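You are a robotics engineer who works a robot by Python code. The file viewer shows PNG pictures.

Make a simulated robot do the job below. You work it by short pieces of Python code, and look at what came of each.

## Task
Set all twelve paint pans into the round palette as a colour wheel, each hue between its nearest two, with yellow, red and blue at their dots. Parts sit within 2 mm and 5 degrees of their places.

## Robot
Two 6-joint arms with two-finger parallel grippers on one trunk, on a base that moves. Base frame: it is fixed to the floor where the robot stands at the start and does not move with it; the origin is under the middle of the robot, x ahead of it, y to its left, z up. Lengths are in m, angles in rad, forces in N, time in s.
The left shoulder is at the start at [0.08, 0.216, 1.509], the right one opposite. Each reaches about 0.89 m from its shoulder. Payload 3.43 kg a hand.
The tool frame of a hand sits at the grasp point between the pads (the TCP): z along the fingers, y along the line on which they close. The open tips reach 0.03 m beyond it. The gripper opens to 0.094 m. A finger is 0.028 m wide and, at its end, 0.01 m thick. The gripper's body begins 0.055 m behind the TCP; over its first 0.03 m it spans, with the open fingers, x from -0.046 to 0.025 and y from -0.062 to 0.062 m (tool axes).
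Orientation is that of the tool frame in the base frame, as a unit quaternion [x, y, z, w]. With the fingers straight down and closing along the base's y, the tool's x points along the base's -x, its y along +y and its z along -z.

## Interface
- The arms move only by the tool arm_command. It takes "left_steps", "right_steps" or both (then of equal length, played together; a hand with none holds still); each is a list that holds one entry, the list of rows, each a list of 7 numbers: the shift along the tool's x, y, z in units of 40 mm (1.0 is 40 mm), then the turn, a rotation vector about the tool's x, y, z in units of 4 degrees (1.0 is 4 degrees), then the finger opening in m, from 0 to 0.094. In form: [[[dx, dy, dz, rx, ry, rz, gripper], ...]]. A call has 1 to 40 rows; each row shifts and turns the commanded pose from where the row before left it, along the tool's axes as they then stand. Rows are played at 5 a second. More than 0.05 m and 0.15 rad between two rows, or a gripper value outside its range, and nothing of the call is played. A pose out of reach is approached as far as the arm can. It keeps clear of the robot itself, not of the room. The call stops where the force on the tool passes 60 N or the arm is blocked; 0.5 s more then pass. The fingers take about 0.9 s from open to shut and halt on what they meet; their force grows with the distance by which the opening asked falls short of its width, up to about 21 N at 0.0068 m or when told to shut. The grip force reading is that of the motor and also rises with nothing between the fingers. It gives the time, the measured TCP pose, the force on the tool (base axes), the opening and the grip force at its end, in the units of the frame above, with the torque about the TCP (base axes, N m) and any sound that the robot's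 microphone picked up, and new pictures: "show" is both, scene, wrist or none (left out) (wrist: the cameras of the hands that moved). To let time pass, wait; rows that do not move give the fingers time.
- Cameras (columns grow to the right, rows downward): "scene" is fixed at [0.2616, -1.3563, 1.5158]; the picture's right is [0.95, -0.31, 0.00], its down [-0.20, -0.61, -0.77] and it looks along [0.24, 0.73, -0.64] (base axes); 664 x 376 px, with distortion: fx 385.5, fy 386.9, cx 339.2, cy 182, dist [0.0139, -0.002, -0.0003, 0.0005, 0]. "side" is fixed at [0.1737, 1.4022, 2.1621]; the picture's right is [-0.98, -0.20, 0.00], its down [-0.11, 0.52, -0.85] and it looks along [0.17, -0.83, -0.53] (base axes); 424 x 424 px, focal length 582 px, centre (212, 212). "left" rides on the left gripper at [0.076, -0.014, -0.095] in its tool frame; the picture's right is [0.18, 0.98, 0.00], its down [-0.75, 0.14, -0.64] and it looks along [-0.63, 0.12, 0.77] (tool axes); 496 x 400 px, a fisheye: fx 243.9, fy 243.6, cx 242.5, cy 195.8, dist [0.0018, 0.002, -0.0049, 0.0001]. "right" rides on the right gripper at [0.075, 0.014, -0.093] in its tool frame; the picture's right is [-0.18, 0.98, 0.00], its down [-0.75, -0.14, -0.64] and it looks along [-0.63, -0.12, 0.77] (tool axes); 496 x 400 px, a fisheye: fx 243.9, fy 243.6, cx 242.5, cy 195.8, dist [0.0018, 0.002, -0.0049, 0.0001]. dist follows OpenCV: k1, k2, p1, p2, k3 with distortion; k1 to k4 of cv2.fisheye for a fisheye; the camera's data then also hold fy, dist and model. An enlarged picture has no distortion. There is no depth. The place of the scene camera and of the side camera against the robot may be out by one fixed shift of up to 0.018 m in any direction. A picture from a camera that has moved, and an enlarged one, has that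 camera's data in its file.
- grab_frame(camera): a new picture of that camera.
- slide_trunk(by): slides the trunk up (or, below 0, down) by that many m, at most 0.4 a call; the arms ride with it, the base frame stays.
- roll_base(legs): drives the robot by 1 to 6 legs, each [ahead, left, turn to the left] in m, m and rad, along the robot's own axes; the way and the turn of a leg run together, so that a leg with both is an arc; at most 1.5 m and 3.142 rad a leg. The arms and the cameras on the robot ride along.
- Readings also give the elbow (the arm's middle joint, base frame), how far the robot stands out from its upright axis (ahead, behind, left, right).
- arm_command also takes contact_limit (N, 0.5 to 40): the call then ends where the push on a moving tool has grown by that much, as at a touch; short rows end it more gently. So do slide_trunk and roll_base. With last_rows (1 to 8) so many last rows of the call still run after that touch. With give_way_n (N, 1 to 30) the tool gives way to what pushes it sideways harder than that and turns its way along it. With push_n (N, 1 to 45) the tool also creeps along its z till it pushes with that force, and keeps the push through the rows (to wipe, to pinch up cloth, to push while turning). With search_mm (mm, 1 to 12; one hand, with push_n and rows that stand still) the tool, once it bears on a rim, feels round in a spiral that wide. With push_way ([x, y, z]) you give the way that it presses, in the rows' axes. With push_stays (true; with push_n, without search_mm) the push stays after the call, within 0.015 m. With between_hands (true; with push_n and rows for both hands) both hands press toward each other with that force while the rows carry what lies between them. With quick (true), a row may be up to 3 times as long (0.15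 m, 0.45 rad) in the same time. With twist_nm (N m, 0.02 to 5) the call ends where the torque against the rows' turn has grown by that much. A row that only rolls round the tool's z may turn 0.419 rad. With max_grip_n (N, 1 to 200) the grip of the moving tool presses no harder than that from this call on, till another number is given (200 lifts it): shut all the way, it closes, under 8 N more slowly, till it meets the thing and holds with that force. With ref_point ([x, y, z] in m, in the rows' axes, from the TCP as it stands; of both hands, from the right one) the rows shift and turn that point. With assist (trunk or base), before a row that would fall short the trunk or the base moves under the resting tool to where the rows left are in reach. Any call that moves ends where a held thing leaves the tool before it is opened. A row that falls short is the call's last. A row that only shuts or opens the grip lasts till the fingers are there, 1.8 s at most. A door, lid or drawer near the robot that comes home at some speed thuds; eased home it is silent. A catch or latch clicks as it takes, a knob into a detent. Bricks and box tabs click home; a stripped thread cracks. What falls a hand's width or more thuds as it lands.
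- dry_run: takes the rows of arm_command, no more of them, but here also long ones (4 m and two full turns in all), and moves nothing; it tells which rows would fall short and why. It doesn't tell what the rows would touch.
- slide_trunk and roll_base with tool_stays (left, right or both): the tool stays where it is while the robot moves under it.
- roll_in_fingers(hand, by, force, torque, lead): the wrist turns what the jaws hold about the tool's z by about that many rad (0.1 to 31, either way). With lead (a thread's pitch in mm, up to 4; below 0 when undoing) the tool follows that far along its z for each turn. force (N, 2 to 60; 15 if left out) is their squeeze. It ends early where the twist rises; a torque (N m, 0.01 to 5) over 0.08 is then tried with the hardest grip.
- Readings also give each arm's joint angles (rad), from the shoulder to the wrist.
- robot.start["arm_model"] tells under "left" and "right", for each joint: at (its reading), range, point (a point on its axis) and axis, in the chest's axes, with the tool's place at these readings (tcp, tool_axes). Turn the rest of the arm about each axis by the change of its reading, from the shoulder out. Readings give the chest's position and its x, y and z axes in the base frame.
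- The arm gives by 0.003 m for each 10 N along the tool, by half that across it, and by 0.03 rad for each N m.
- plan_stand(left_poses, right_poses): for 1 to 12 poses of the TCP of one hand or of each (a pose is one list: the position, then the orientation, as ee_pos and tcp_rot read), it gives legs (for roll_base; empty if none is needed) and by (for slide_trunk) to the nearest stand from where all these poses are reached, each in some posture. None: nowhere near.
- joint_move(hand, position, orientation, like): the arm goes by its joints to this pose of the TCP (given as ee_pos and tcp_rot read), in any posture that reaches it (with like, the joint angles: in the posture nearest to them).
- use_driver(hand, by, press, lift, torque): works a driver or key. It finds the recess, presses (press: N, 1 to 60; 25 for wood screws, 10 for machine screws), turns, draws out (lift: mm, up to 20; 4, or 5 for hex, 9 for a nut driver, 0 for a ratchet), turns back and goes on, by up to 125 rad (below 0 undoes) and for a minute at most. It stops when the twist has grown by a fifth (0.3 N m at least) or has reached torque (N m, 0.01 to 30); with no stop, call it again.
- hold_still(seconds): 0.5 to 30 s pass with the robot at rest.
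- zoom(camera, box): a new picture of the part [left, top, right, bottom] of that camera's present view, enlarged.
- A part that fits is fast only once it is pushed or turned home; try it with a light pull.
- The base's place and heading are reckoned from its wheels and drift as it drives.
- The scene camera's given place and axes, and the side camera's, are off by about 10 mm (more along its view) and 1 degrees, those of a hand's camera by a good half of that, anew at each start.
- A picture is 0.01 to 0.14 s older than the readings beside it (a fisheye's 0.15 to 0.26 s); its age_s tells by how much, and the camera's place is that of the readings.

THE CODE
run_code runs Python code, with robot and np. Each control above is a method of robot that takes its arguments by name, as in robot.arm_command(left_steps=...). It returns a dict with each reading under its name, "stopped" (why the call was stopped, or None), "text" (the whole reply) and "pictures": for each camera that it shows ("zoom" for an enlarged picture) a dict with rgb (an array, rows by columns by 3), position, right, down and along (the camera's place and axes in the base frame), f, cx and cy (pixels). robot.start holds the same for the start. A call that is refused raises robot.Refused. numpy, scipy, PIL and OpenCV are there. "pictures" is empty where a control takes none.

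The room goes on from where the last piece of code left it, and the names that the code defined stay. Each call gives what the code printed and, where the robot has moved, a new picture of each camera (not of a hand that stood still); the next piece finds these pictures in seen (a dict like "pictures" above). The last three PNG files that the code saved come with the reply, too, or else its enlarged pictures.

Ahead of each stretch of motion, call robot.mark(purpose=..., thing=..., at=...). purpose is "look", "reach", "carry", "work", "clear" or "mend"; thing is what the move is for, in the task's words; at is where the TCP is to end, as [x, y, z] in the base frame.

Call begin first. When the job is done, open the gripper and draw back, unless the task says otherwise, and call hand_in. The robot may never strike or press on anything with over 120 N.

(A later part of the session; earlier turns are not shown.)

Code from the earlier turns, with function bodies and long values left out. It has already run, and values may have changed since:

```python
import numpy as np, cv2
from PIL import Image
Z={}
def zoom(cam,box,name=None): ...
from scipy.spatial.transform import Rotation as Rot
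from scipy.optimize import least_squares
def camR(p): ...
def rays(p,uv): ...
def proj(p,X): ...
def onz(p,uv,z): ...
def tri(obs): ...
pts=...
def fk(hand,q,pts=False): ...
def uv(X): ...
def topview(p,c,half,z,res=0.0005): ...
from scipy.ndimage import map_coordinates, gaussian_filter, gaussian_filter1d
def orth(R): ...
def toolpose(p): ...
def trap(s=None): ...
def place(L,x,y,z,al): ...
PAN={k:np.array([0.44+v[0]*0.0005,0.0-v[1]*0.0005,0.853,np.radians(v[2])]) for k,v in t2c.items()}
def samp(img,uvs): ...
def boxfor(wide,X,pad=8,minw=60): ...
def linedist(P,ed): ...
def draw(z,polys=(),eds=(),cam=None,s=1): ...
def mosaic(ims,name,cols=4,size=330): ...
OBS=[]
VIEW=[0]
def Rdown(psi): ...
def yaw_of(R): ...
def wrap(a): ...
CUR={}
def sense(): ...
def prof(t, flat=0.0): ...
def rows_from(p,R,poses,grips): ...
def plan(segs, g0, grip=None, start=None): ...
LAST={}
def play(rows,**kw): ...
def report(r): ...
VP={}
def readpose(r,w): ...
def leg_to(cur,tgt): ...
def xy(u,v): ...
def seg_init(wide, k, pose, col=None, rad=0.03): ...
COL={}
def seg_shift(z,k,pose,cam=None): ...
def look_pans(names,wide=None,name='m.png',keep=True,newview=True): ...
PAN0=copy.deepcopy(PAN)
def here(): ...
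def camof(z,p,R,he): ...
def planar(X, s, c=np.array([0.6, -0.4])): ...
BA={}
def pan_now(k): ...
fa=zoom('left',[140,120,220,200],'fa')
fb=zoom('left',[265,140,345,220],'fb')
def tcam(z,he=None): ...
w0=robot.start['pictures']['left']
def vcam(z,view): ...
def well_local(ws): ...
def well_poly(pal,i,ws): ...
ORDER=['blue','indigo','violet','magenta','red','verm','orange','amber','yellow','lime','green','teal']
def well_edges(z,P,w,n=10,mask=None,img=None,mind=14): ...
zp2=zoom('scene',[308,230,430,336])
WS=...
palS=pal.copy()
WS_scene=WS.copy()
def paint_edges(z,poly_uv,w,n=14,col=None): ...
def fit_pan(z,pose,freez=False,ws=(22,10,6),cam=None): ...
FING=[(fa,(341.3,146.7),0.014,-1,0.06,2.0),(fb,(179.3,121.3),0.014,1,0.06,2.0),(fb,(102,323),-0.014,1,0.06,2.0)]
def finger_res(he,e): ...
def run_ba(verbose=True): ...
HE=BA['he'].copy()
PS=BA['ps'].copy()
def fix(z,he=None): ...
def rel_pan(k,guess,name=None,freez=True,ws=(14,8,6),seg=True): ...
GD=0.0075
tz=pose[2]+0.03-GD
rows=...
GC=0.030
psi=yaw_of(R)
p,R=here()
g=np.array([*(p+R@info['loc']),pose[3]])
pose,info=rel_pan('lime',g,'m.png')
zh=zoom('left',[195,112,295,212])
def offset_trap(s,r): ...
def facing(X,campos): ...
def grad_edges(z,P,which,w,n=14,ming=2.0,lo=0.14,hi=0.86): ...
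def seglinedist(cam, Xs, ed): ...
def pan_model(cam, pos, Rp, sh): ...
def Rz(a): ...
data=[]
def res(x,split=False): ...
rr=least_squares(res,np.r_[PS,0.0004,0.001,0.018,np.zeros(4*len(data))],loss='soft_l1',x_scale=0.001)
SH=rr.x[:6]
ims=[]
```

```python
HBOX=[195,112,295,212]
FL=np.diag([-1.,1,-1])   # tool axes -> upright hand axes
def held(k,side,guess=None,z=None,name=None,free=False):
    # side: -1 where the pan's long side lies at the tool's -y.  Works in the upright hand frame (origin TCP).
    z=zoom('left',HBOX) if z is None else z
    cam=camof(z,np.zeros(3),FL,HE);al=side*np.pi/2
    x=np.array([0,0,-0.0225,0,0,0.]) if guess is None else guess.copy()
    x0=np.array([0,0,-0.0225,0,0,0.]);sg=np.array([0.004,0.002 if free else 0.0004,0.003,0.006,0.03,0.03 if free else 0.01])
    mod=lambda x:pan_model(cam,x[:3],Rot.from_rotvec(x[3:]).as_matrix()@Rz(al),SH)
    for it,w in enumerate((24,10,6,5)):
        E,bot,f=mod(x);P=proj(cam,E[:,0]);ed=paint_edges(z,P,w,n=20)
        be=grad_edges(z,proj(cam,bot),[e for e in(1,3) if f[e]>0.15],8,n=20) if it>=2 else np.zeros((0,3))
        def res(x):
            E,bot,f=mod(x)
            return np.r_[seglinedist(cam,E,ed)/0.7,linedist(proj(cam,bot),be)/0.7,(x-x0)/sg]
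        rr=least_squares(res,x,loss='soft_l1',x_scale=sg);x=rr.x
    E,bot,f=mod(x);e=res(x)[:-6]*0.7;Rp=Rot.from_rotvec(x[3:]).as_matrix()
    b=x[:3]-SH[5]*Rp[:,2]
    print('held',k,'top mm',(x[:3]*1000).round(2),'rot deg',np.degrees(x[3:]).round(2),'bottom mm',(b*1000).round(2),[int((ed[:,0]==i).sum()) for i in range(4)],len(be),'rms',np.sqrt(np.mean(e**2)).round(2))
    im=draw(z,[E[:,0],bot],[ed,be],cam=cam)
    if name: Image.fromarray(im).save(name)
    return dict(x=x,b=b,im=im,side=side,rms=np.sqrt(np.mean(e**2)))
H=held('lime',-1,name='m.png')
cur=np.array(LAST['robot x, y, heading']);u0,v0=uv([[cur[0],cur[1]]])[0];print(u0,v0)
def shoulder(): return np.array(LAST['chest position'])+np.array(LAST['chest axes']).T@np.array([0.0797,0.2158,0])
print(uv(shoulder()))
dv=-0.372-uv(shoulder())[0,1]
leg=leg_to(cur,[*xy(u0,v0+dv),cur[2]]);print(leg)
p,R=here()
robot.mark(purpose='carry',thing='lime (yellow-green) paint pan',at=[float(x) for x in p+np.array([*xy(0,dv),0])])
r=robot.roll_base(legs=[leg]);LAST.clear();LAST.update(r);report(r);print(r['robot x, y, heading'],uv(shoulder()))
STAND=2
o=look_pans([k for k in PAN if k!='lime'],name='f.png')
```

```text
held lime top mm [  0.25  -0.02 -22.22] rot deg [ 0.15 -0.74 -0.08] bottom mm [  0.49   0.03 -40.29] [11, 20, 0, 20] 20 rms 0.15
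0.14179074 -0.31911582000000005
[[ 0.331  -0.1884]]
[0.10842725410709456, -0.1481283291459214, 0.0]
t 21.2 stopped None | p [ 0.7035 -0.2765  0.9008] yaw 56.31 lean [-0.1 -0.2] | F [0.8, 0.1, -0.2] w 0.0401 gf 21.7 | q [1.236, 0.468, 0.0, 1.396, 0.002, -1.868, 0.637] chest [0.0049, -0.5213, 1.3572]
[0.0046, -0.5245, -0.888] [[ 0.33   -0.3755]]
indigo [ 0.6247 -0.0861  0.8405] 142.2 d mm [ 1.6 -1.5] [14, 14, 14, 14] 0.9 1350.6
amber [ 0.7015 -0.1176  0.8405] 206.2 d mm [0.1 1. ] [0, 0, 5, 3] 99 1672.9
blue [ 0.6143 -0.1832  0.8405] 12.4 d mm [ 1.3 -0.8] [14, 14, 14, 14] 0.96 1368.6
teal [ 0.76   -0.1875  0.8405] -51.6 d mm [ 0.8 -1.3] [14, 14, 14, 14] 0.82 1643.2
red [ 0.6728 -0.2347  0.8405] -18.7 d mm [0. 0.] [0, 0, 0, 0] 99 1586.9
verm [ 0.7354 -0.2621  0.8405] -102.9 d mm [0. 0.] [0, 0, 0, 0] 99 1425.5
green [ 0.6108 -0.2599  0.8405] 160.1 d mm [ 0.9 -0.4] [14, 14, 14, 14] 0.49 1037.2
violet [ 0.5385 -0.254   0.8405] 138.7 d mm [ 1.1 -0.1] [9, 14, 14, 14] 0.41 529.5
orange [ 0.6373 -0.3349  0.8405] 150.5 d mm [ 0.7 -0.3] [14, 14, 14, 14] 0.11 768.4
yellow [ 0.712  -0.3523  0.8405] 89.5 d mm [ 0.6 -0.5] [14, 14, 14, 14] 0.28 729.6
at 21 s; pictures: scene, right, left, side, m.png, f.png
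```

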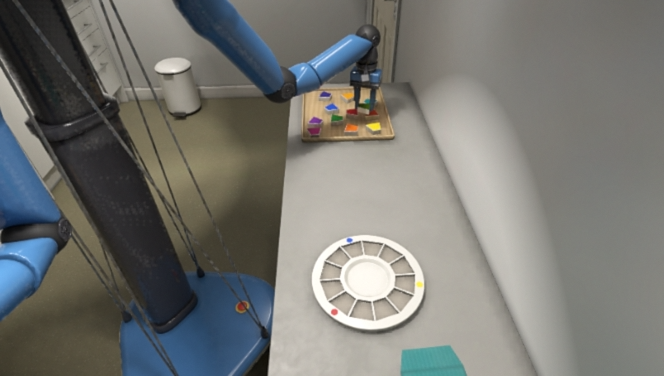

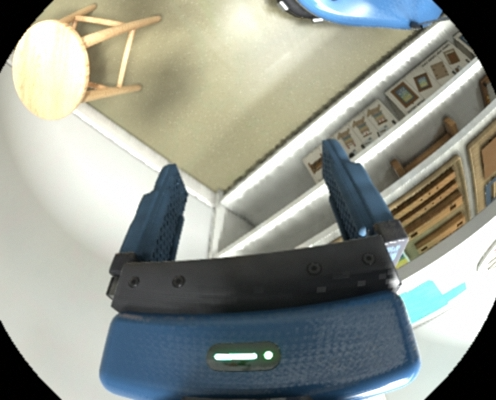

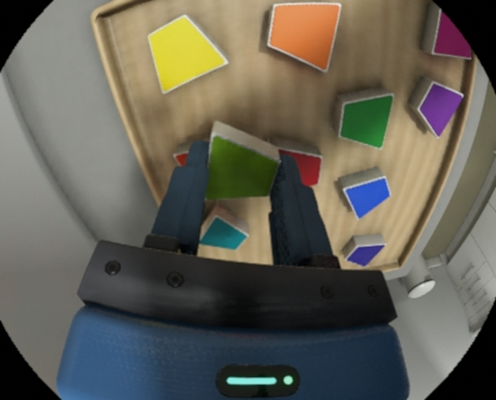

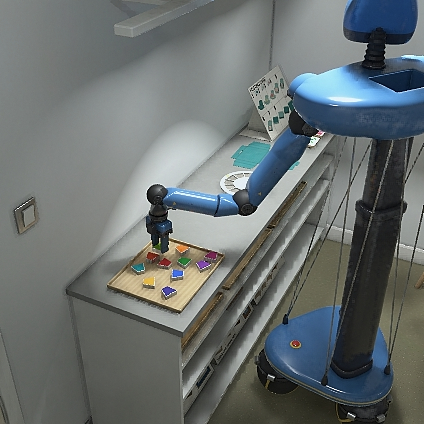

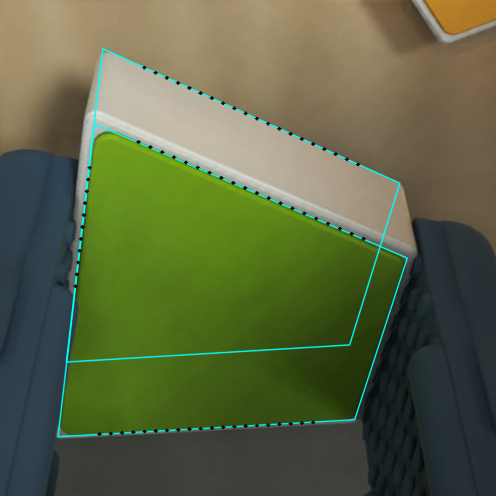

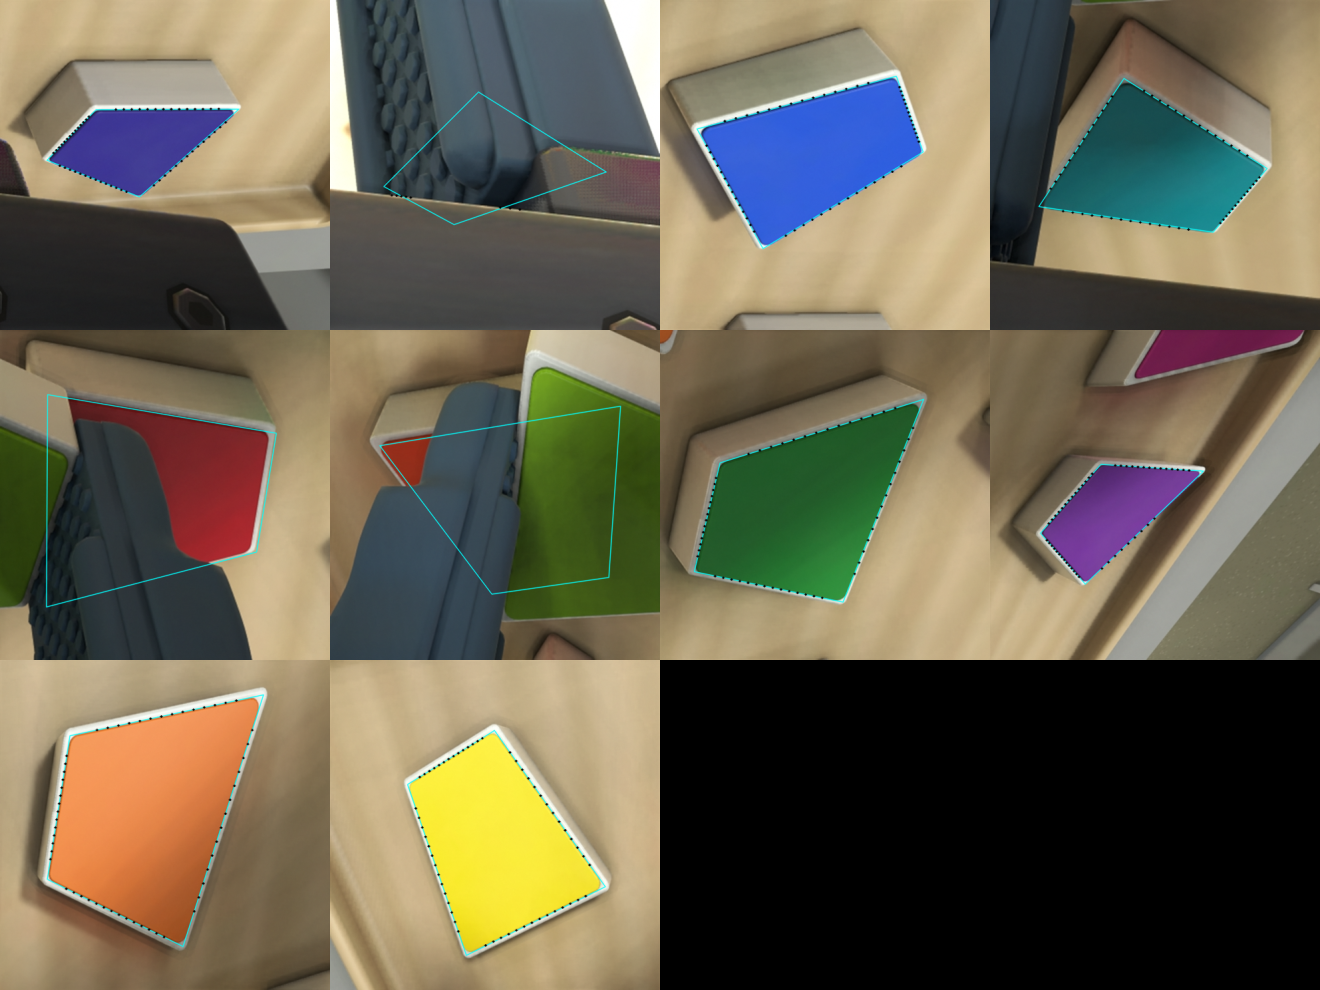

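```python
run_ba(False);HE=BA['he'].copy();PS=BA['ps'].copy();print(HE*1000,BA['z'],BA[('s',2)])
for k in PAN: PAN[k]=pan_now(k)
zs0=Z['s_tray'];SE=[]
for k,v in pts.items():
    tr=pan_now('lime0' if k=='lime' else k);c=onz(zs0,v[0],0.8405)[0]
    pose,ed,rms=fit_pan(zs0,[c[0],c[1],0.8405,tr[3]],ws=(5,4,3),cam=zs0)
    if rms<2: SE.append((tr,ed));print(k,(pose-tr).round(4),round(rms,2),len(ed))
def scam(z,x):
    q=dict(z);q['position']=z['position']+x[:3];q['right'],q['down'],q['along']=(Rot.from_rotvec(x[3:6]).as_matrix()@orth(camR(z))).T;return q
eds=[well_edges(zp2,proj(zp2,well_poly(palS,i,WS_scene)),3) for i in range(12)]
def res(x):
    a=[linedist(proj(scam(zs0,x),place(trap(),*tr)),ed)/0.5 for tr,ed in SE]
    b=[linedist(proj(scam(zp2,x),well_poly(x[6:10],i,x[10:13])),eds[i])/0.2 for i in range(12)]
    return np.concatenate(a+b+[x[:3]/0.015,x[3:6]/0.017,[(x[8]-0.8295)/0.003]])
rr=least_squares(res,np.r_[np.zeros(6),0.48,-0.89,0.8295,palS[3],WS_scene],x_scale=0.001,loss='soft_l1');x=rr.x
SC=x[:6].copy();PAL=x[6:10].copy();WS=x[10:13].copy();print(SC,PAL,np.degrees(PAL[3]),WS)
def well_pose(k,pal=None):
    pal=PAL if pal is None else pal
    a=pal[3]+ORDER.index(k)*np.pi/6;rc=(WS[0]+WS[1])/2
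    return np.array([pal[0]+rc*np.cos(a),pal[1]+rc*np.sin(a),pal[2],a])
S2=shoulder()
for k in ORDER:
    w=well_pose(k);print(k,w,np.hypot(*(w[:2]-S2[:2])).round(3),np.hypot(*(PAN[k][:2]-S2[:2])).round(3))
p,R=here();psi=yaw_of(R);w=well_pose('lime')
dpsi=wrap(w[3]+np.pi/2-psi);print(np.degrees(dpsi))
rows=plan([([w[0]-p[0],w[1]-p[1],0,dpsi],0,18,0.5)],GC,start=(p,Rdown(psi)))
print(robot.dry_run(left_steps=[rows])['text'])
```

```text
[  0.706   -5.1119  -3.5718 -10.6352  -3.352   -0.8206] [0.8404] [0.0018 0.0044 0.0025]
indigo [0.0054 0.0061 0.0001 0.005 ] 0.26 56
amber [0.0059 0.0066 0.0001 0.005 ] 0.08 46
lime [0.0068 0.0083 0.0001 0.0102] 0.69 56
blue [0.0054 0.0048 0.0001 0.0072] 0.14 53
red [0.0058 0.0048 0.0001 0.0047] 0.4 56
teal [0.0063 0.0063 0.0001 0.0049] 0.18 53
verm [0.0065 0.005  0.0001 0.0101] 0.45 47
green [0.0057 0.0039 0.0001 0.0098] 0.38 56
violet [0.0055 0.0031 0.0001 0.0058] 0.2 56
magenta [0.0054 0.0026 0.0001 0.0068] 0.29 56
orange [0.0062 0.0034 0.0001 0.0056] 0.41 54
yellow [0.0059 0.0042 0.0001 0.0053] 0.28 52
[-0.0083  0.0033  0.0056 -0.0053  0.0031 -0.0049] [ 0.4718 -0.8915  0.8295  1.5919] 91.20730973170421 [0.0586 0.1007 0.0032]
blue [ 0.4701 -0.8118  0.8295  1.5919] 0.44 0.472
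indigo [ 0.4305 -0.8233  0.8295  2.1155] 0.429 0.541
violet [ 0.402  -0.8531  0.8295  2.6391] 0.443 0.37
magenta [ 0.3922 -0.8931  0.8295  3.1627] 0.477 0.321
red [ 0.4037 -0.9327  0.8295  3.6863] 0.518 0.498
verm [ 0.4335 -0.9612  0.8295  4.2099] 0.555 0.546
orange [ 0.4735 -0.9711  0.8295  4.7335] 0.58 0.429
amber [ 0.5131 -0.9596  0.8295  5.2571] 0.589 0.582
yellow [ 0.5416 -0.9298  0.8295  5.7807] 0.578 0.498
lime [ 0.5514 -0.8898  0.8295  6.3043] 0.551 0.637
green [ 0.5399 -0.8502  0.8295  6.8279] 0.512 0.431
teal [ 0.5102 -0.8217  0.8295  7.3515] 0.472 0.597
34.92589353903311
rows 18 max step 0.0469 0.045
every row is in reach
at 21 s; pictures: scene, side
```

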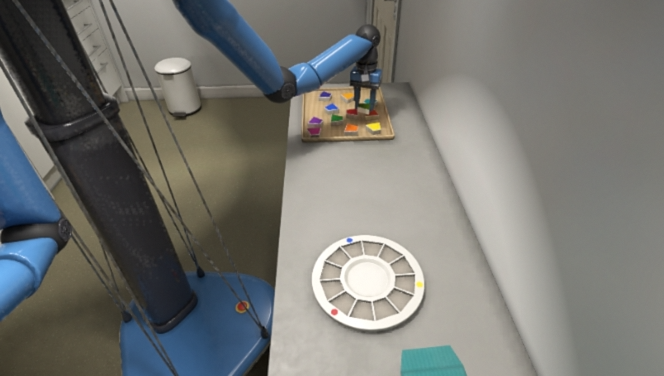

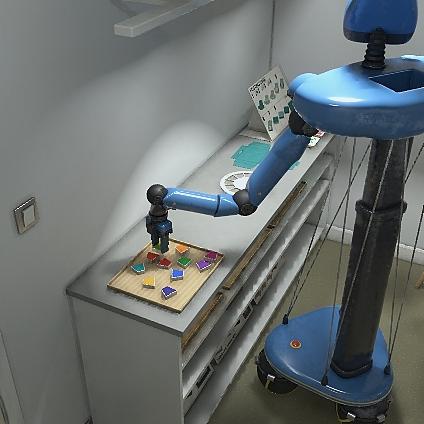

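```python
robot.mark(purpose='carry',thing='lime (yellow-green) paint pan',at=[float(w[0]),float(w[1]),0.9])
r=play(rows);print(here()[0])
H=held('lime',-1,H['x'])
wide=CUR['wide'];im=draw(wide,[well_poly(PAL,i,WS) for i in range(12)],s=2);Image.fromarray(im).save('m.png')
```

```text
t 25.2 stopped None | p [ 0.5519 -0.889   0.9017] yaw -268.83 lean [0.17 0.03] | F [-0.2, 0.6, 0.0] w 0.0401 gf 21.1 | q [-0.042, 0.59, 0.0, 1.197, 0.0, -1.784, 2.524] chest [0.0052, -0.5207, 1.3572]
[ 0.5517 -0.8894  0.9025]
held lime top mm [ -0.12  -0.07 -21.71] rot deg [-0.06 -1.05 -0.2 ] bottom mm [  0.21  -0.1  -39.78] [7, 20, 0, 20] 20 rms 0.29
at 25 s; pictures: scene, left, side, m.png
```

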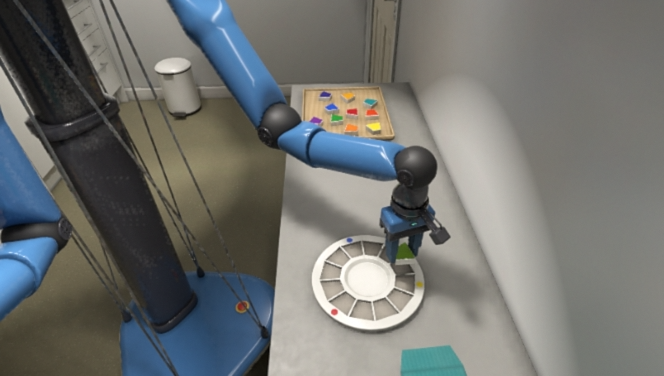

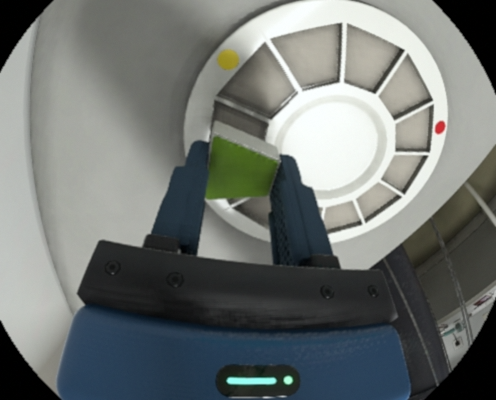

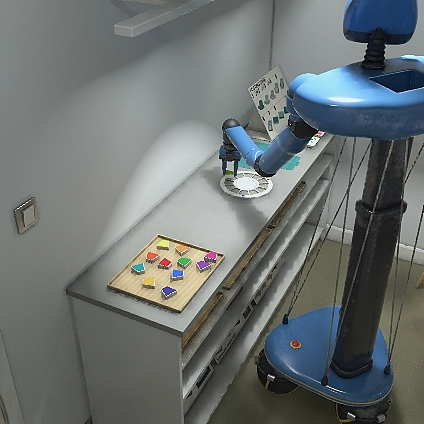

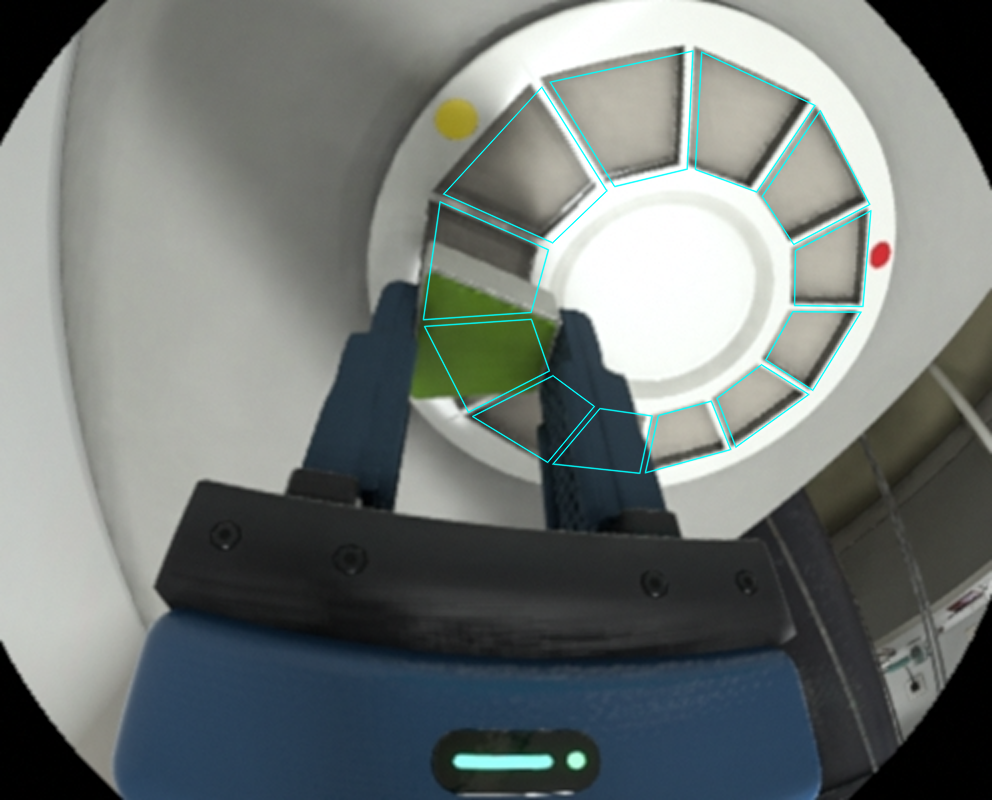

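```python
GM=np.zeros((400,496),np.uint8)
cv2.fillPoly(GM,[np.array([(0,400),(70,300),(92,234),(140,228),(170,163),(186,137),(205,136),(209,116),(245,120),(284,126),(286,150),(300,153),(318,186),(345,256),(392,264),(420,400)])],1)
PLACED={}
def occl(z,cam,extra=(),gm=None):
    Hh,W=z['rgb'].shape[:2];m=np.zeros((Hh,W),np.uint8)
    if gm is not None:
        gx,gy=np.meshgrid(np.arange(0,W,4),np.arange(0,Hh,4))
        d=rays(z,np.c_[gx.ravel(),gy.ravel()]);u=proj(CUR['wide'],CUR['wide']['position']+d)
        ui=np.clip(np.round(u).astype(int),0,[495,399]);bad=gm[ui[:,1],ui[:,0]]|(np.hypot(u[:,0]-243,u[:,1]-196)>268)
        m=cv2.resize(bad.reshape(gx.shape).astype(np.uint8),(W,Hh),interpolation=cv2.INTER_NEAREST)
    for X in extra:
        c=(X-cam['position'])@cam['along']
        if c.min()<0.02: continue
        cv2.fillConvexPoly(m,cv2.convexHull(np.round(np.clip(proj(cam,X),-3000,3000)).astype(np.int32)),1)
    return m
def prism(pose,ztop,zbot,r=0.0012):
    T=trap(offset_trap(SH[:3],r));return np.vstack([place(T,pose[0],pose[1],ztop,pose[3]),place(T,pose[0],pose[1],zbot,pose[3])])
def pal_X(x,i):
    c=np.array(x[:3]);return (well_poly(x[:4],i,WS)-c)@Rot.from_rotvec([x[4],x[5],0]).as_matrix().T+c
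def look_pal(guess,name='m.png',keep=True,ws=(14,6,4),gm=None,tilt=0.002,zsig=0.003):
    wide=CUR['wide'];gm=GM if gm is None else gm;zs={}
    for i in range(12):
        if ORDER[i] in PLACED: continue
        X=well_poly(guess,i,WS);u=proj(fix(wide),np.vstack([X,(X+np.roll(X,1,0))/2]))
        vis=[(0<=a<496 and 0<=b<400 and not gm[int(b),int(a)] and np.hypot(a-243,b-196)<262) for a,b in u]
        if sum(vis)<2: continue
        zs[i]=zoom('left',boxfor(wide,X[:] if all(vis) else np.vstack([X,(X+np.roll(X,1,0))/2])[np.array(vis)],pad=8,minw=82))
    x=np.r_[guess,0,0];x0=x.copy();sg=np.array([0.005,0.005,zsig,0.02,tilt,tilt])
    cams={i:fix(z) for i,z in zs.items()};imgs={i:gaussian_filter(z['rgb'].astype(float).mean(2),0.8) for i,z in zs.items()}
    for w in ws:
        ex=[prism(well_pose(k,x[:4]),x[2]+0.0105,x[2]) for k in PLACED]
        eds={i:well_edges(z,proj(cams[i],pal_X(x,i)),w,mask=occl(z,cams[i],ex,gm),img=imgs[i],n=12,mind=10) for i,z in zs.items()}
        def res(x): return np.concatenate([linedist(proj(cams[i],pal_X(x,i)),eds[i])/0.7 for i in zs]+[(x-x0)/sg])
        rr=least_squares(res,x,loss='cauchy' if w<10 else 'soft_l1',x_scale=sg);x=rr.x
    e=res(x)[:-6]*0.7;sd=np.sqrt(np.diag(np.linalg.inv(rr.jac.T@rr.jac)))
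    print('palette',x[:3],np.degrees(x[3:]).round(2),'d mm',((x[:3]-guess[:3])*1000).round(2),'sd',(sd[:4]*1000).round(2),'n',len(e),'med',np.median(np.abs(e)).round(2),'out',int((np.abs(e)>2).sum()))
    if keep:
        VIEW[0]+=1;VP[VIEW[0]]=readpose(LAST,wide)
        for i in zs:
            ok=np.abs(linedist(proj(cams[i],pal_X(x,i)),eds[i]))<1.5
            if ok.sum()>=6: OBS.append(dict(kind='well',k=i,z=zs[i],ed=eds[i][ok],view=VIEW[0],stand=STAND))
    if name and zs: mosaic([draw(zs[i],[pal_X(x,i)],[eds[i]]) for i in zs],name,cols=min(4,len(zs)),size=330)
    return x
g=PAL.copy();g[0]+=0.0015;g[1]-=0.0005
px=look_pal(g)
```

```text
palette [ 0.4756 -0.892   0.8314] [91.18 -0.09 -0.02] d mm [ 2.32 -0.05  1.85] sd [0.02 0.02 0.05 0.25] n 383 med 0.31 out 1
at 25 s; pictures: m.png
```

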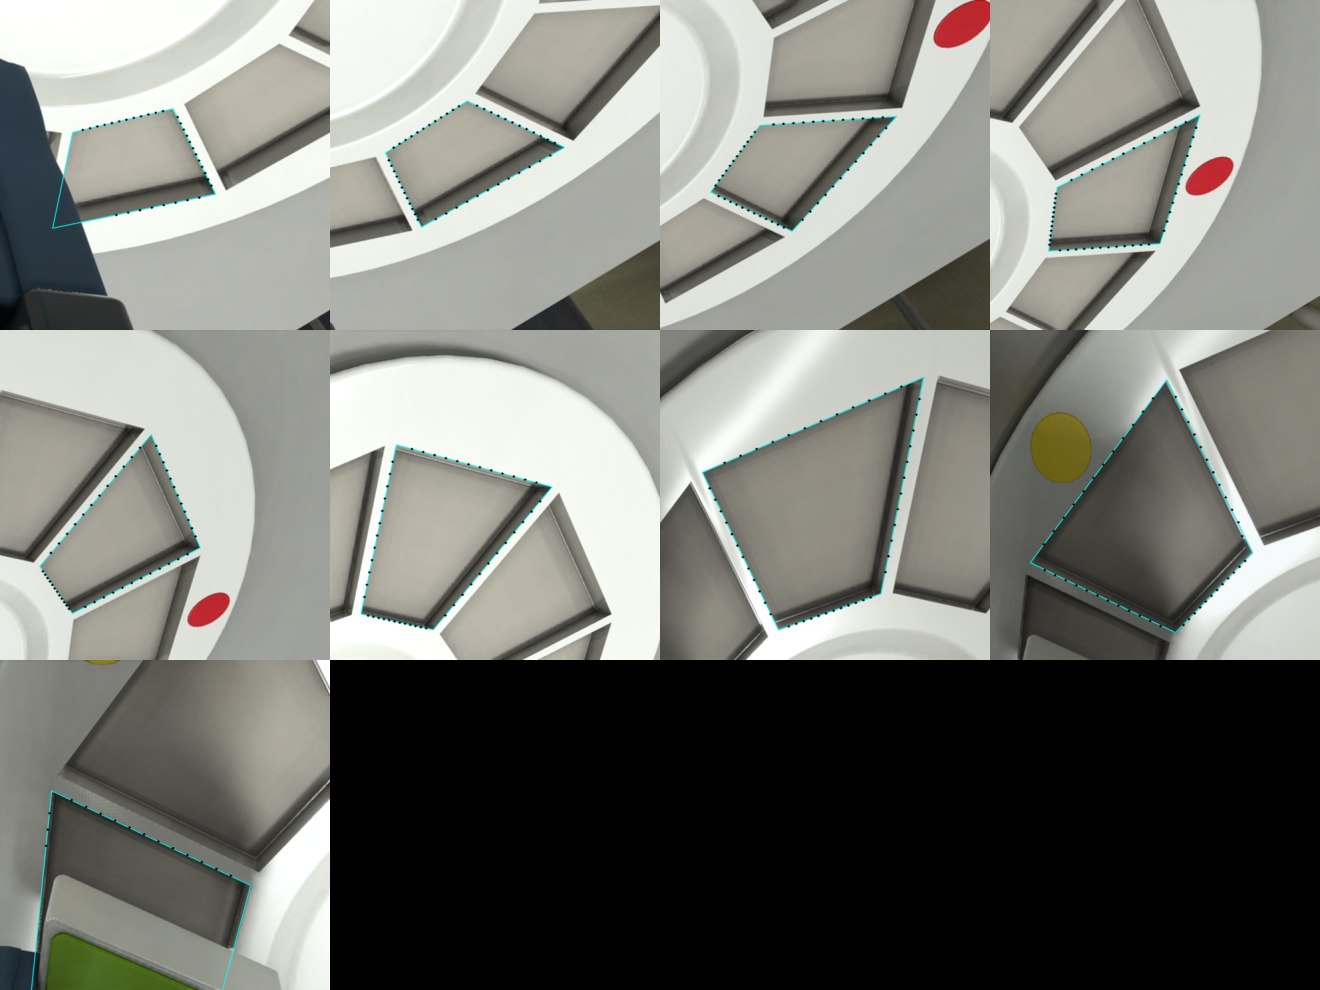

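```python
def held(k,side,guess=None,z=None,name=None,free=False,z0=None,quiet=False):
    z=zoom('left',HBOX) if z is None else z
    cam=camof(z,np.zeros(3),FL,HE);al=side*np.pi/2
    x=np.array([0,0,-0.0225,0,0,0.]) if guess is None else guess.copy()
    x0=np.array([0,0,-0.0225 if z0 is None else z0,0,0,0.])
    sg=np.array([0.004,0.004,0.003,0.003,0.003,0.05]) if free else np.array([0.004,0.0002,0.003 if z0 is None else 0.00012,0.004,0.02,0.004])
    mod=lambda x:pan_model(cam,x[:3],Rot.from_rotvec(x[3:]).as_matrix()@Rz(al),SH)
    for it,w in enumerate((24,10,6,5)):
        E,bot,f=mod(x);P=proj(cam,E[:,0]);ed=paint_edges(z,P,w,n=20)
        be=grad_edges(z,proj(cam,bot),[e for e in(1,3) if f[e]>0.15],8,n=20) if it>=2 and not free else np.zeros((0,3))
        def res(x):
            E,bot,f=mod(x)
            return np.r_[seglinedist(cam,E,ed)/1.0,linedist(proj(cam,bot),be)/1.0,(x-x0)/sg]
        rr=least_squares(res,x,loss='soft_l1',x_scale=sg);x=rr.x
    E,bot,f=mod(x);e=res(x)[:-6];Rp=Rot.from_rotvec(x[3:]).as_matrix();b=x[:3]-SH[5]*Rp[:,2]
    cnt=[int((ed[:,0]==i).sum()) for i in range(4)]
    if not quiet: print('in hand',k,'top mm',(x[:3]*1000).round(2),'rot deg',np.degrees(x[3:]).round(2),'bottom mm',(b*1000).round(2),cnt,len(be),'rms',np.sqrt(np.mean(e**2)).round(2))
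    im=draw(z,[E[:,0],bot],[ed,be],cam=cam)
    if name: Image.fromarray(im).save(name)
    return dict(x=x,b=b,im=im,side=side,rms=np.sqrt(np.mean(e**2)),cnt=cnt,z0=z0)
H=held('lime',-1,H['x'],z0=-0.0222)
def align(k,H,px):
    # shift and turn that bring the pan's bottom over the well's middle; gap = bottom above the palette's top
    p,R=here();psi=yaw_of(R);w=well_pose(k,px[:4]);Ru=R@FL
    dpsi=wrap(w[3]-(psi+H['side']*np.pi/2+H['x'][5]));b=p+Rz(dpsi)@Ru@H['b']
    d=np.r_[w[:2]-b[:2],0,dpsi];gap=b[2]-w[2]
    print('off (hand x,y) mm',((Rz(-psi)@d[:3])[:2]*1000).round(2),'turn',np.degrees(dpsi).round(2),'gap mm',round(gap*1000,2))
    return d,gap
PAL=px[:4].copy()
d,gap=align('lime',H,px);p,R=here()
dz=0.004-gap
robot.mark(purpose='carry',thing='lime (yellow-green) paint pan',at=[float(x) for x in p+d[:3]+[0,0,dz]])
r=play(plan([(d,0,4,0),([0,0,dz,0],0,6,0)],GC,start=(p,Rdown(yaw_of(R)))))
H=held('lime',-1,H['x'],z0=-0.0222,name='f.png');px=look_pal(PAL);d,gap=align('lime',H,px)
```

```text
in hand lime top mm [ -0.01  -0.04 -21.91] rot deg [ 0.14 -1.12 -0.07] bottom mm [  0.34   0.   -39.98] [7, 20, 0, 20] 20 rms 0.34
off (hand x,y) mm [-1.35 -3.45] turn 0.07 gap mm 31.14
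rows 6 max step 0.0084 0.001
t 26.6 stopped None | p [ 0.5564 -0.8904  0.8745] yaw -268.84 lean [ 0.13 -0.1 ] | F [0.2, 0.5, 0.2] w 0.0401 gf 21.1 | q [-0.038, 0.593, 0.0, 1.107, 0.0, -1.698, 2.52] chest [0.0053, -0.5209, 1.3572]
in hand lime top mm [  0.06  -0.02 -22.05] rot deg [ 0.24 -1.08 -0.07] bottom mm [  0.4    0.05 -40.13] [5, 20, 0, 20] 20 rms 0.2
palette [ 0.4754 -0.8916  0.8309] [91.23 -0.12 -0.08] d mm [-0.28  0.37 -0.43] sd [0.03 0.02 0.05 0.24] n 356 med 0.21 out 0
off (hand x,y) mm [0.27 0.15] turn 0.13 gap mm 4.33
at 27 s; pictures: scene, left, side, f.png, m.png
```

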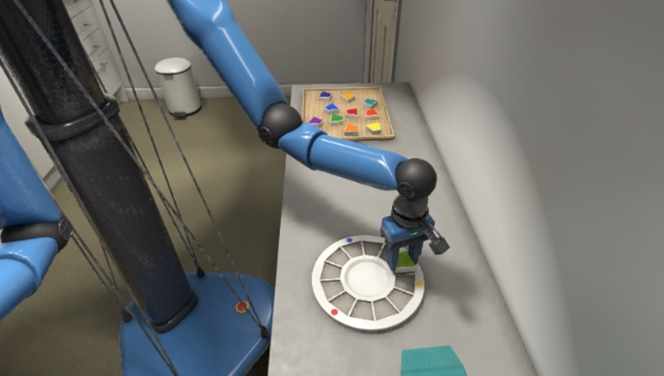

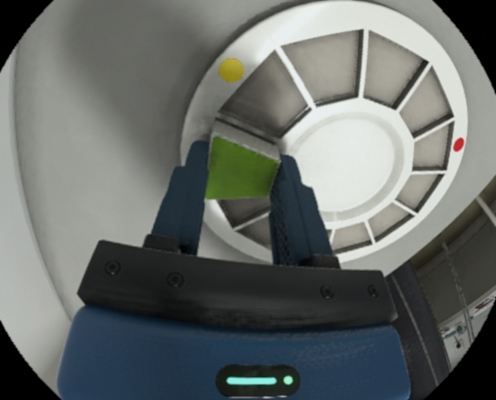

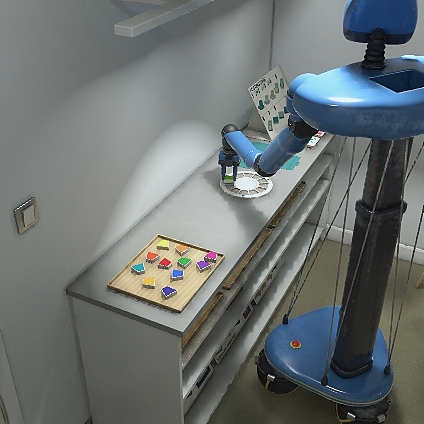

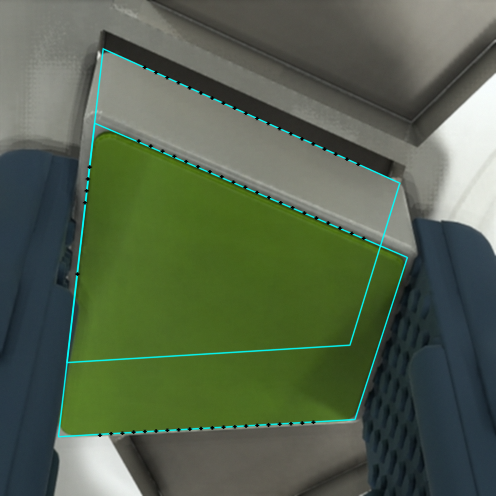

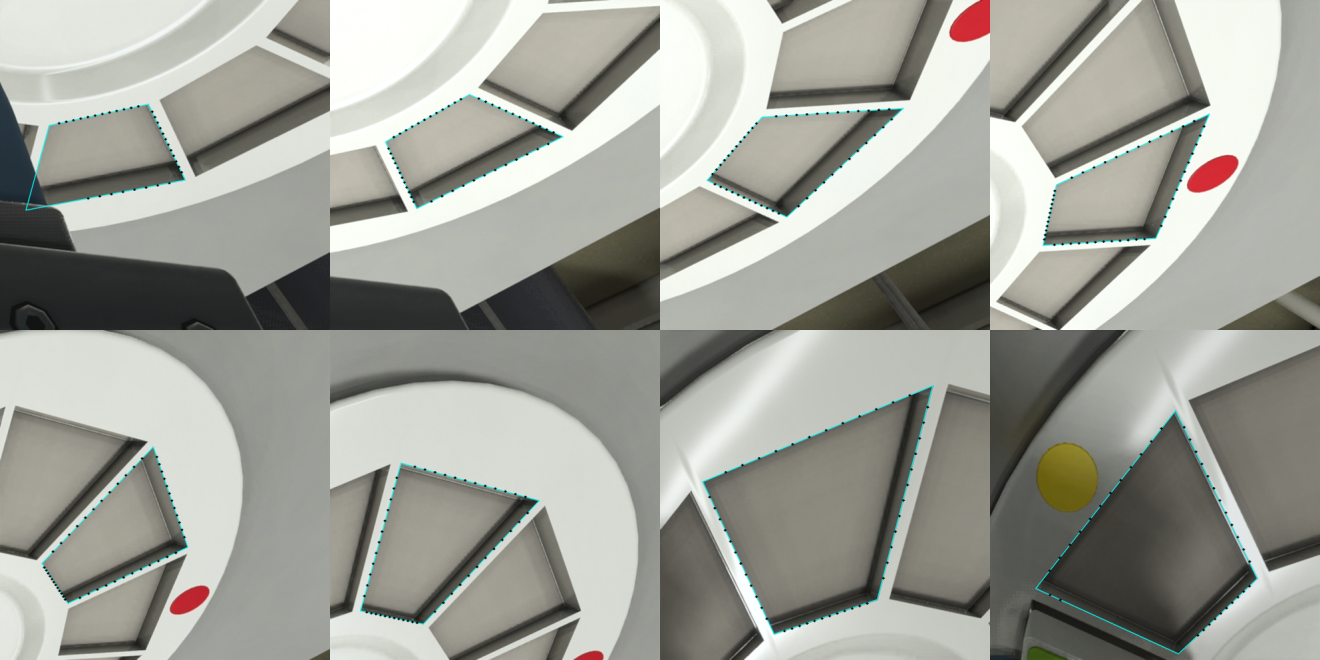

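```python
PAL=px[:4].copy()
def scene_reg(pal):
    def res(x):
        b=[linedist(proj(scam(zp2,x),well_poly(pal,i,WS)),eds[i])/0.2 for i in range(12)]
        return np.concatenate(b+[(x[:3]-SC[:3])/0.005,(x[3:6]-SC[3:])/0.005])
    return least_squares(res,SC,x_scale=0.001).x
SC2=scene_reg(PAL)
zs=zoom('scene',[372,235,436,271]);cs=scam(zs,SC2)
p,R=here();Ru=R@FL;Rp=Ru@Rot.from_rotvec(H['x'][3:]).as_matrix()@Rz(H['side']*np.pi/2);pos=p+Ru@H['x'][:3]
E,bot,f=pan_model(cs,pos,Rp,SH)
Image.fromarray(draw(zs,[E[:,0],bot,well_poly(PAL,9,WS),well_poly(PAL,7,WS)],cam=cs,s=2)).save('f.png')
ob=[o for o in OBS if o['kind']=='well' and o['k']==4][-1]
Image.fromarray(np.hstack([draw(ob['z'],[pal_X(px,4)-[0,0,dd],pal_X(px,5)-[0,0,dd]],s=1.5) for dd in(0.007,0.008)])).save('m.png')
```

```text
at 27 s; pictures: f.png, m.png
```

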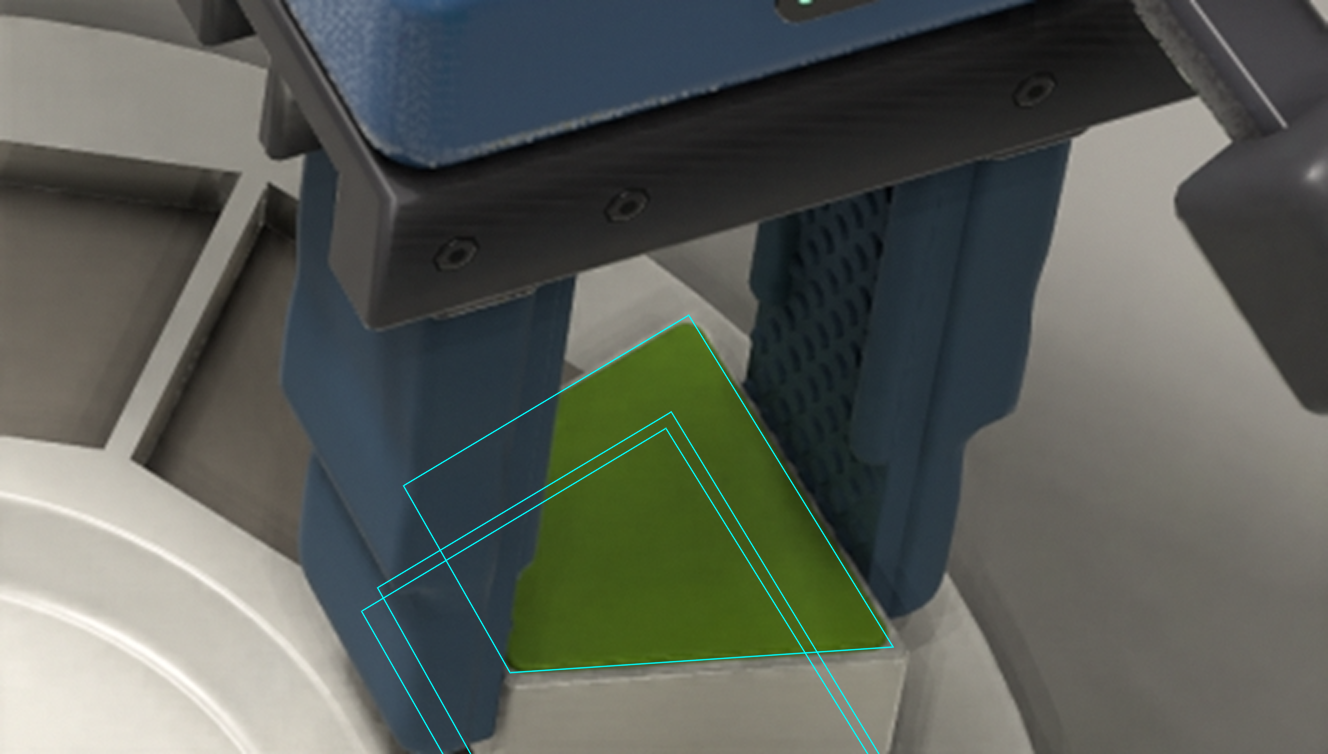

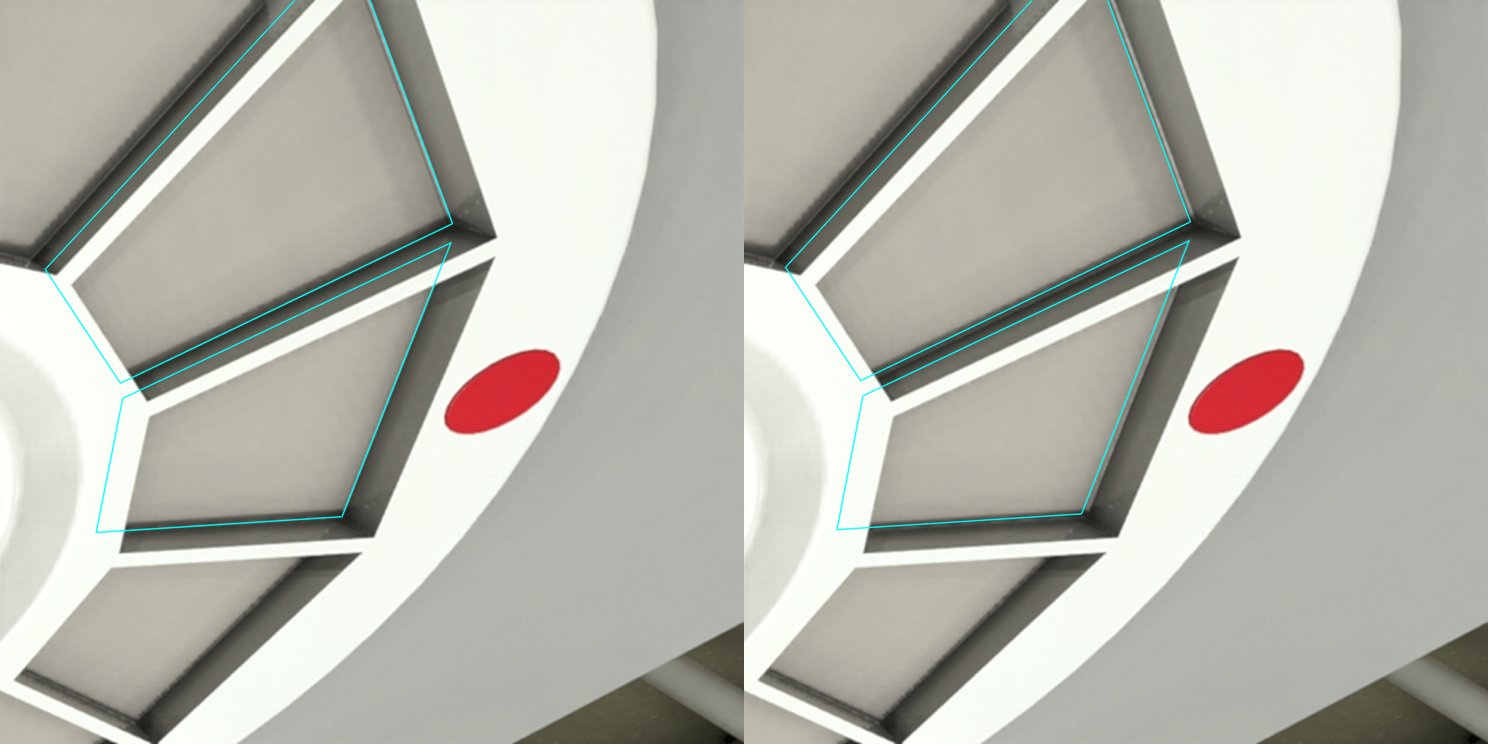

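```python
WD=0.007
p,R=here();dz=-(gap+WD+0.001)
robot.mark(purpose='carry',thing='lime (yellow-green) paint pan',at=[float(x) for x in p+d[:3]+[0,0,dz]])
r=play(plan([(d,0,2,0),([0,0,dz,0],0,8,0.5)],GC,start=(p,Rdown(yaw_of(R)))),contact_limit=5)
print(r['left_ft_torque'])
H=held('lime',-1,H['x'],z0=-0.0222,name='f.png');px=look_pal(PAL,name=None);d,gap=align('lime',H,px)
```

```text
rows 8 max step 0.0021 0.001
t 28.4 stopped None | p [ 0.5551 -0.8908  0.8643] yaw -268.73 lean [ 0.15 -0.01] | F [0.0, 0.6, -0.1] w 0.0401 gf 20.6 | q [-0.038, 0.593, 0.0, 1.07, 0.0, -1.662, 2.52] chest [0.0052, -0.5207, 1.3572]
[0.03, 0.0, 0.01]
in hand lime top mm [ -1.08   0.07 -20.33] rot deg [ 0.21  0.56 -0.01] bottom mm [ -1.25   0.14 -38.41] [7, 20, 0, 20] 20 rms 0.25
palette [ 0.475  -0.8917  0.831 ] [91.24  0.02 -0.01] d mm [-0.35 -0.11  0.08] sd [0.03 0.02 0.06 0.25] n 347 med 0.22 out 0
off (hand x,y) mm [ 1.84 -0.06] turn 0.03 gap mm -5.1
at 28 s; pictures: scene, left, side, f.png
```

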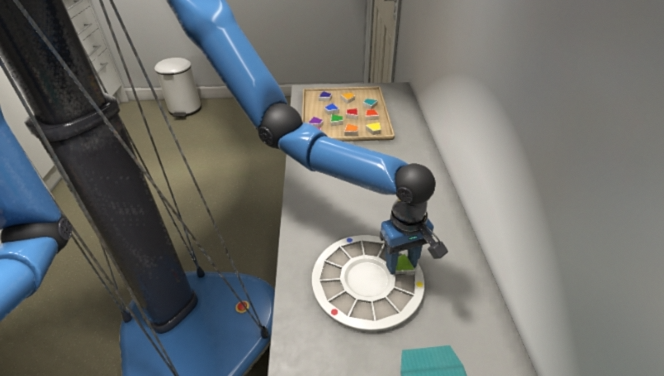

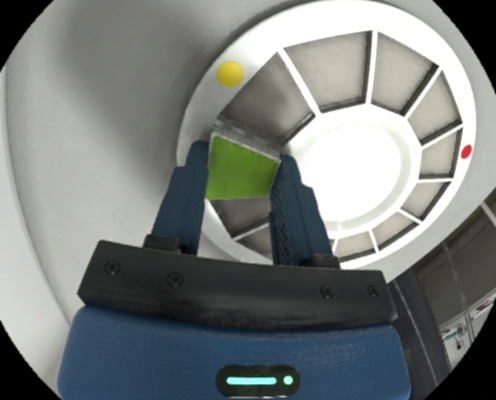

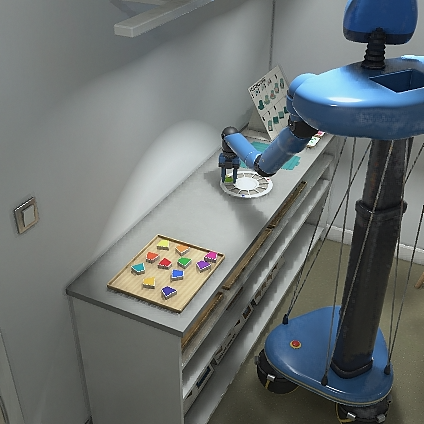

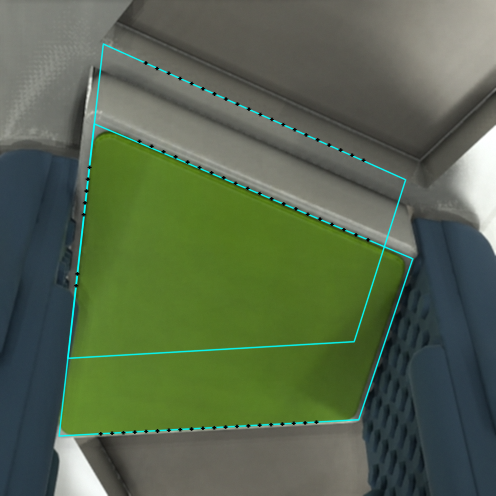

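```python
GO=0.052
p,R=here()
robot.mark(purpose='clear',thing='lime (yellow-green) paint pan',at=[float(x) for x in p])
r=play([[0,0,0,0,0,0,GO]])
Hs=held('lime',-1,None,free=True,name='f.png');px=look_pal(PAL,name=None,gm=cv2.dilate(GM,np.ones((1,25),np.uint8)))
p,R=here();top=p+R@FL@Hs['x'][:3];w=well_pose('lime',px[:4]);print('pan vs well mm',((top-w[:3])*1000).round(2),np.degrees(wrap(yaw_of(R)-np.pi/2+Hs['x'][5]-w[3])).round(2))
cam=vcam(Z['l_tray'],1);s2=BA[('s',2)]
tv=topview(cam,(0.66,-0.22),0.22,0.8355,0.0004).copy()
def topx(X): 
    X=np.array(X)[:,:2]-s2[:2];return np.round(np.c_[(X[:,0]-0.44)/0.0004,(0.0-X[:,1])/0.0004]*16).astype(np.int32)
def finger_polys(pose,g): return [place(np.array([[s*g/2,-.014,0],[s*(g/2+.01),-.014,0],[s*(g/2+.01),.014,0],[s*g/2,.014,0]]),*pose) for s in(1,-1)]
for k in PAN:
    if k=='lime': continue
    cv2.polylines(tv,[topx(place(trap(offset_trap(SH[:3],SH[4])),*PAN[k]))],True,(0,0,0),1,cv2.LINE_AA,4)
    for F in finger_polys(PAN[k],GO): cv2.polylines(tv,[topx(F)],True,tuple(float(c) for c in COL[k]*0.8),2,cv2.LINE_AA,4)
Image.fromarray(tv).save('m.png')
```

```text
t 29.2 stopped None | p [ 0.5541 -0.8903  0.8638] yaw -268.33 lean [ 0.04 -0.05] | F [0.0, 0.0, -0.9] w 0.0523 gf 0.1 | q [-0.038, 0.593, 0.0, 1.068, 0.0, -1.66, 2.529] chest [0.0053, -0.5209, 1.3572]
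in hand lime top mm [ -0.2   -0.05 -21.41] rot deg [-0.02 -0.34 -0.27] bottom mm [ -0.09  -0.06 -39.48] [20, 20, 20, 20] 0 rms 0.2
palette [ 0.4746 -0.8914  0.831 ] [91.2   0.01  0.01] d mm [-0.74  0.23  0.04] sd [0.03 0.02 0.06 0.25] n 338 med 0.24 out 0
pan vs well mm [ 0.24 -1.02 11.37] 0.2
at 29 s; pictures: scene, left, side, f.png, m.png
```

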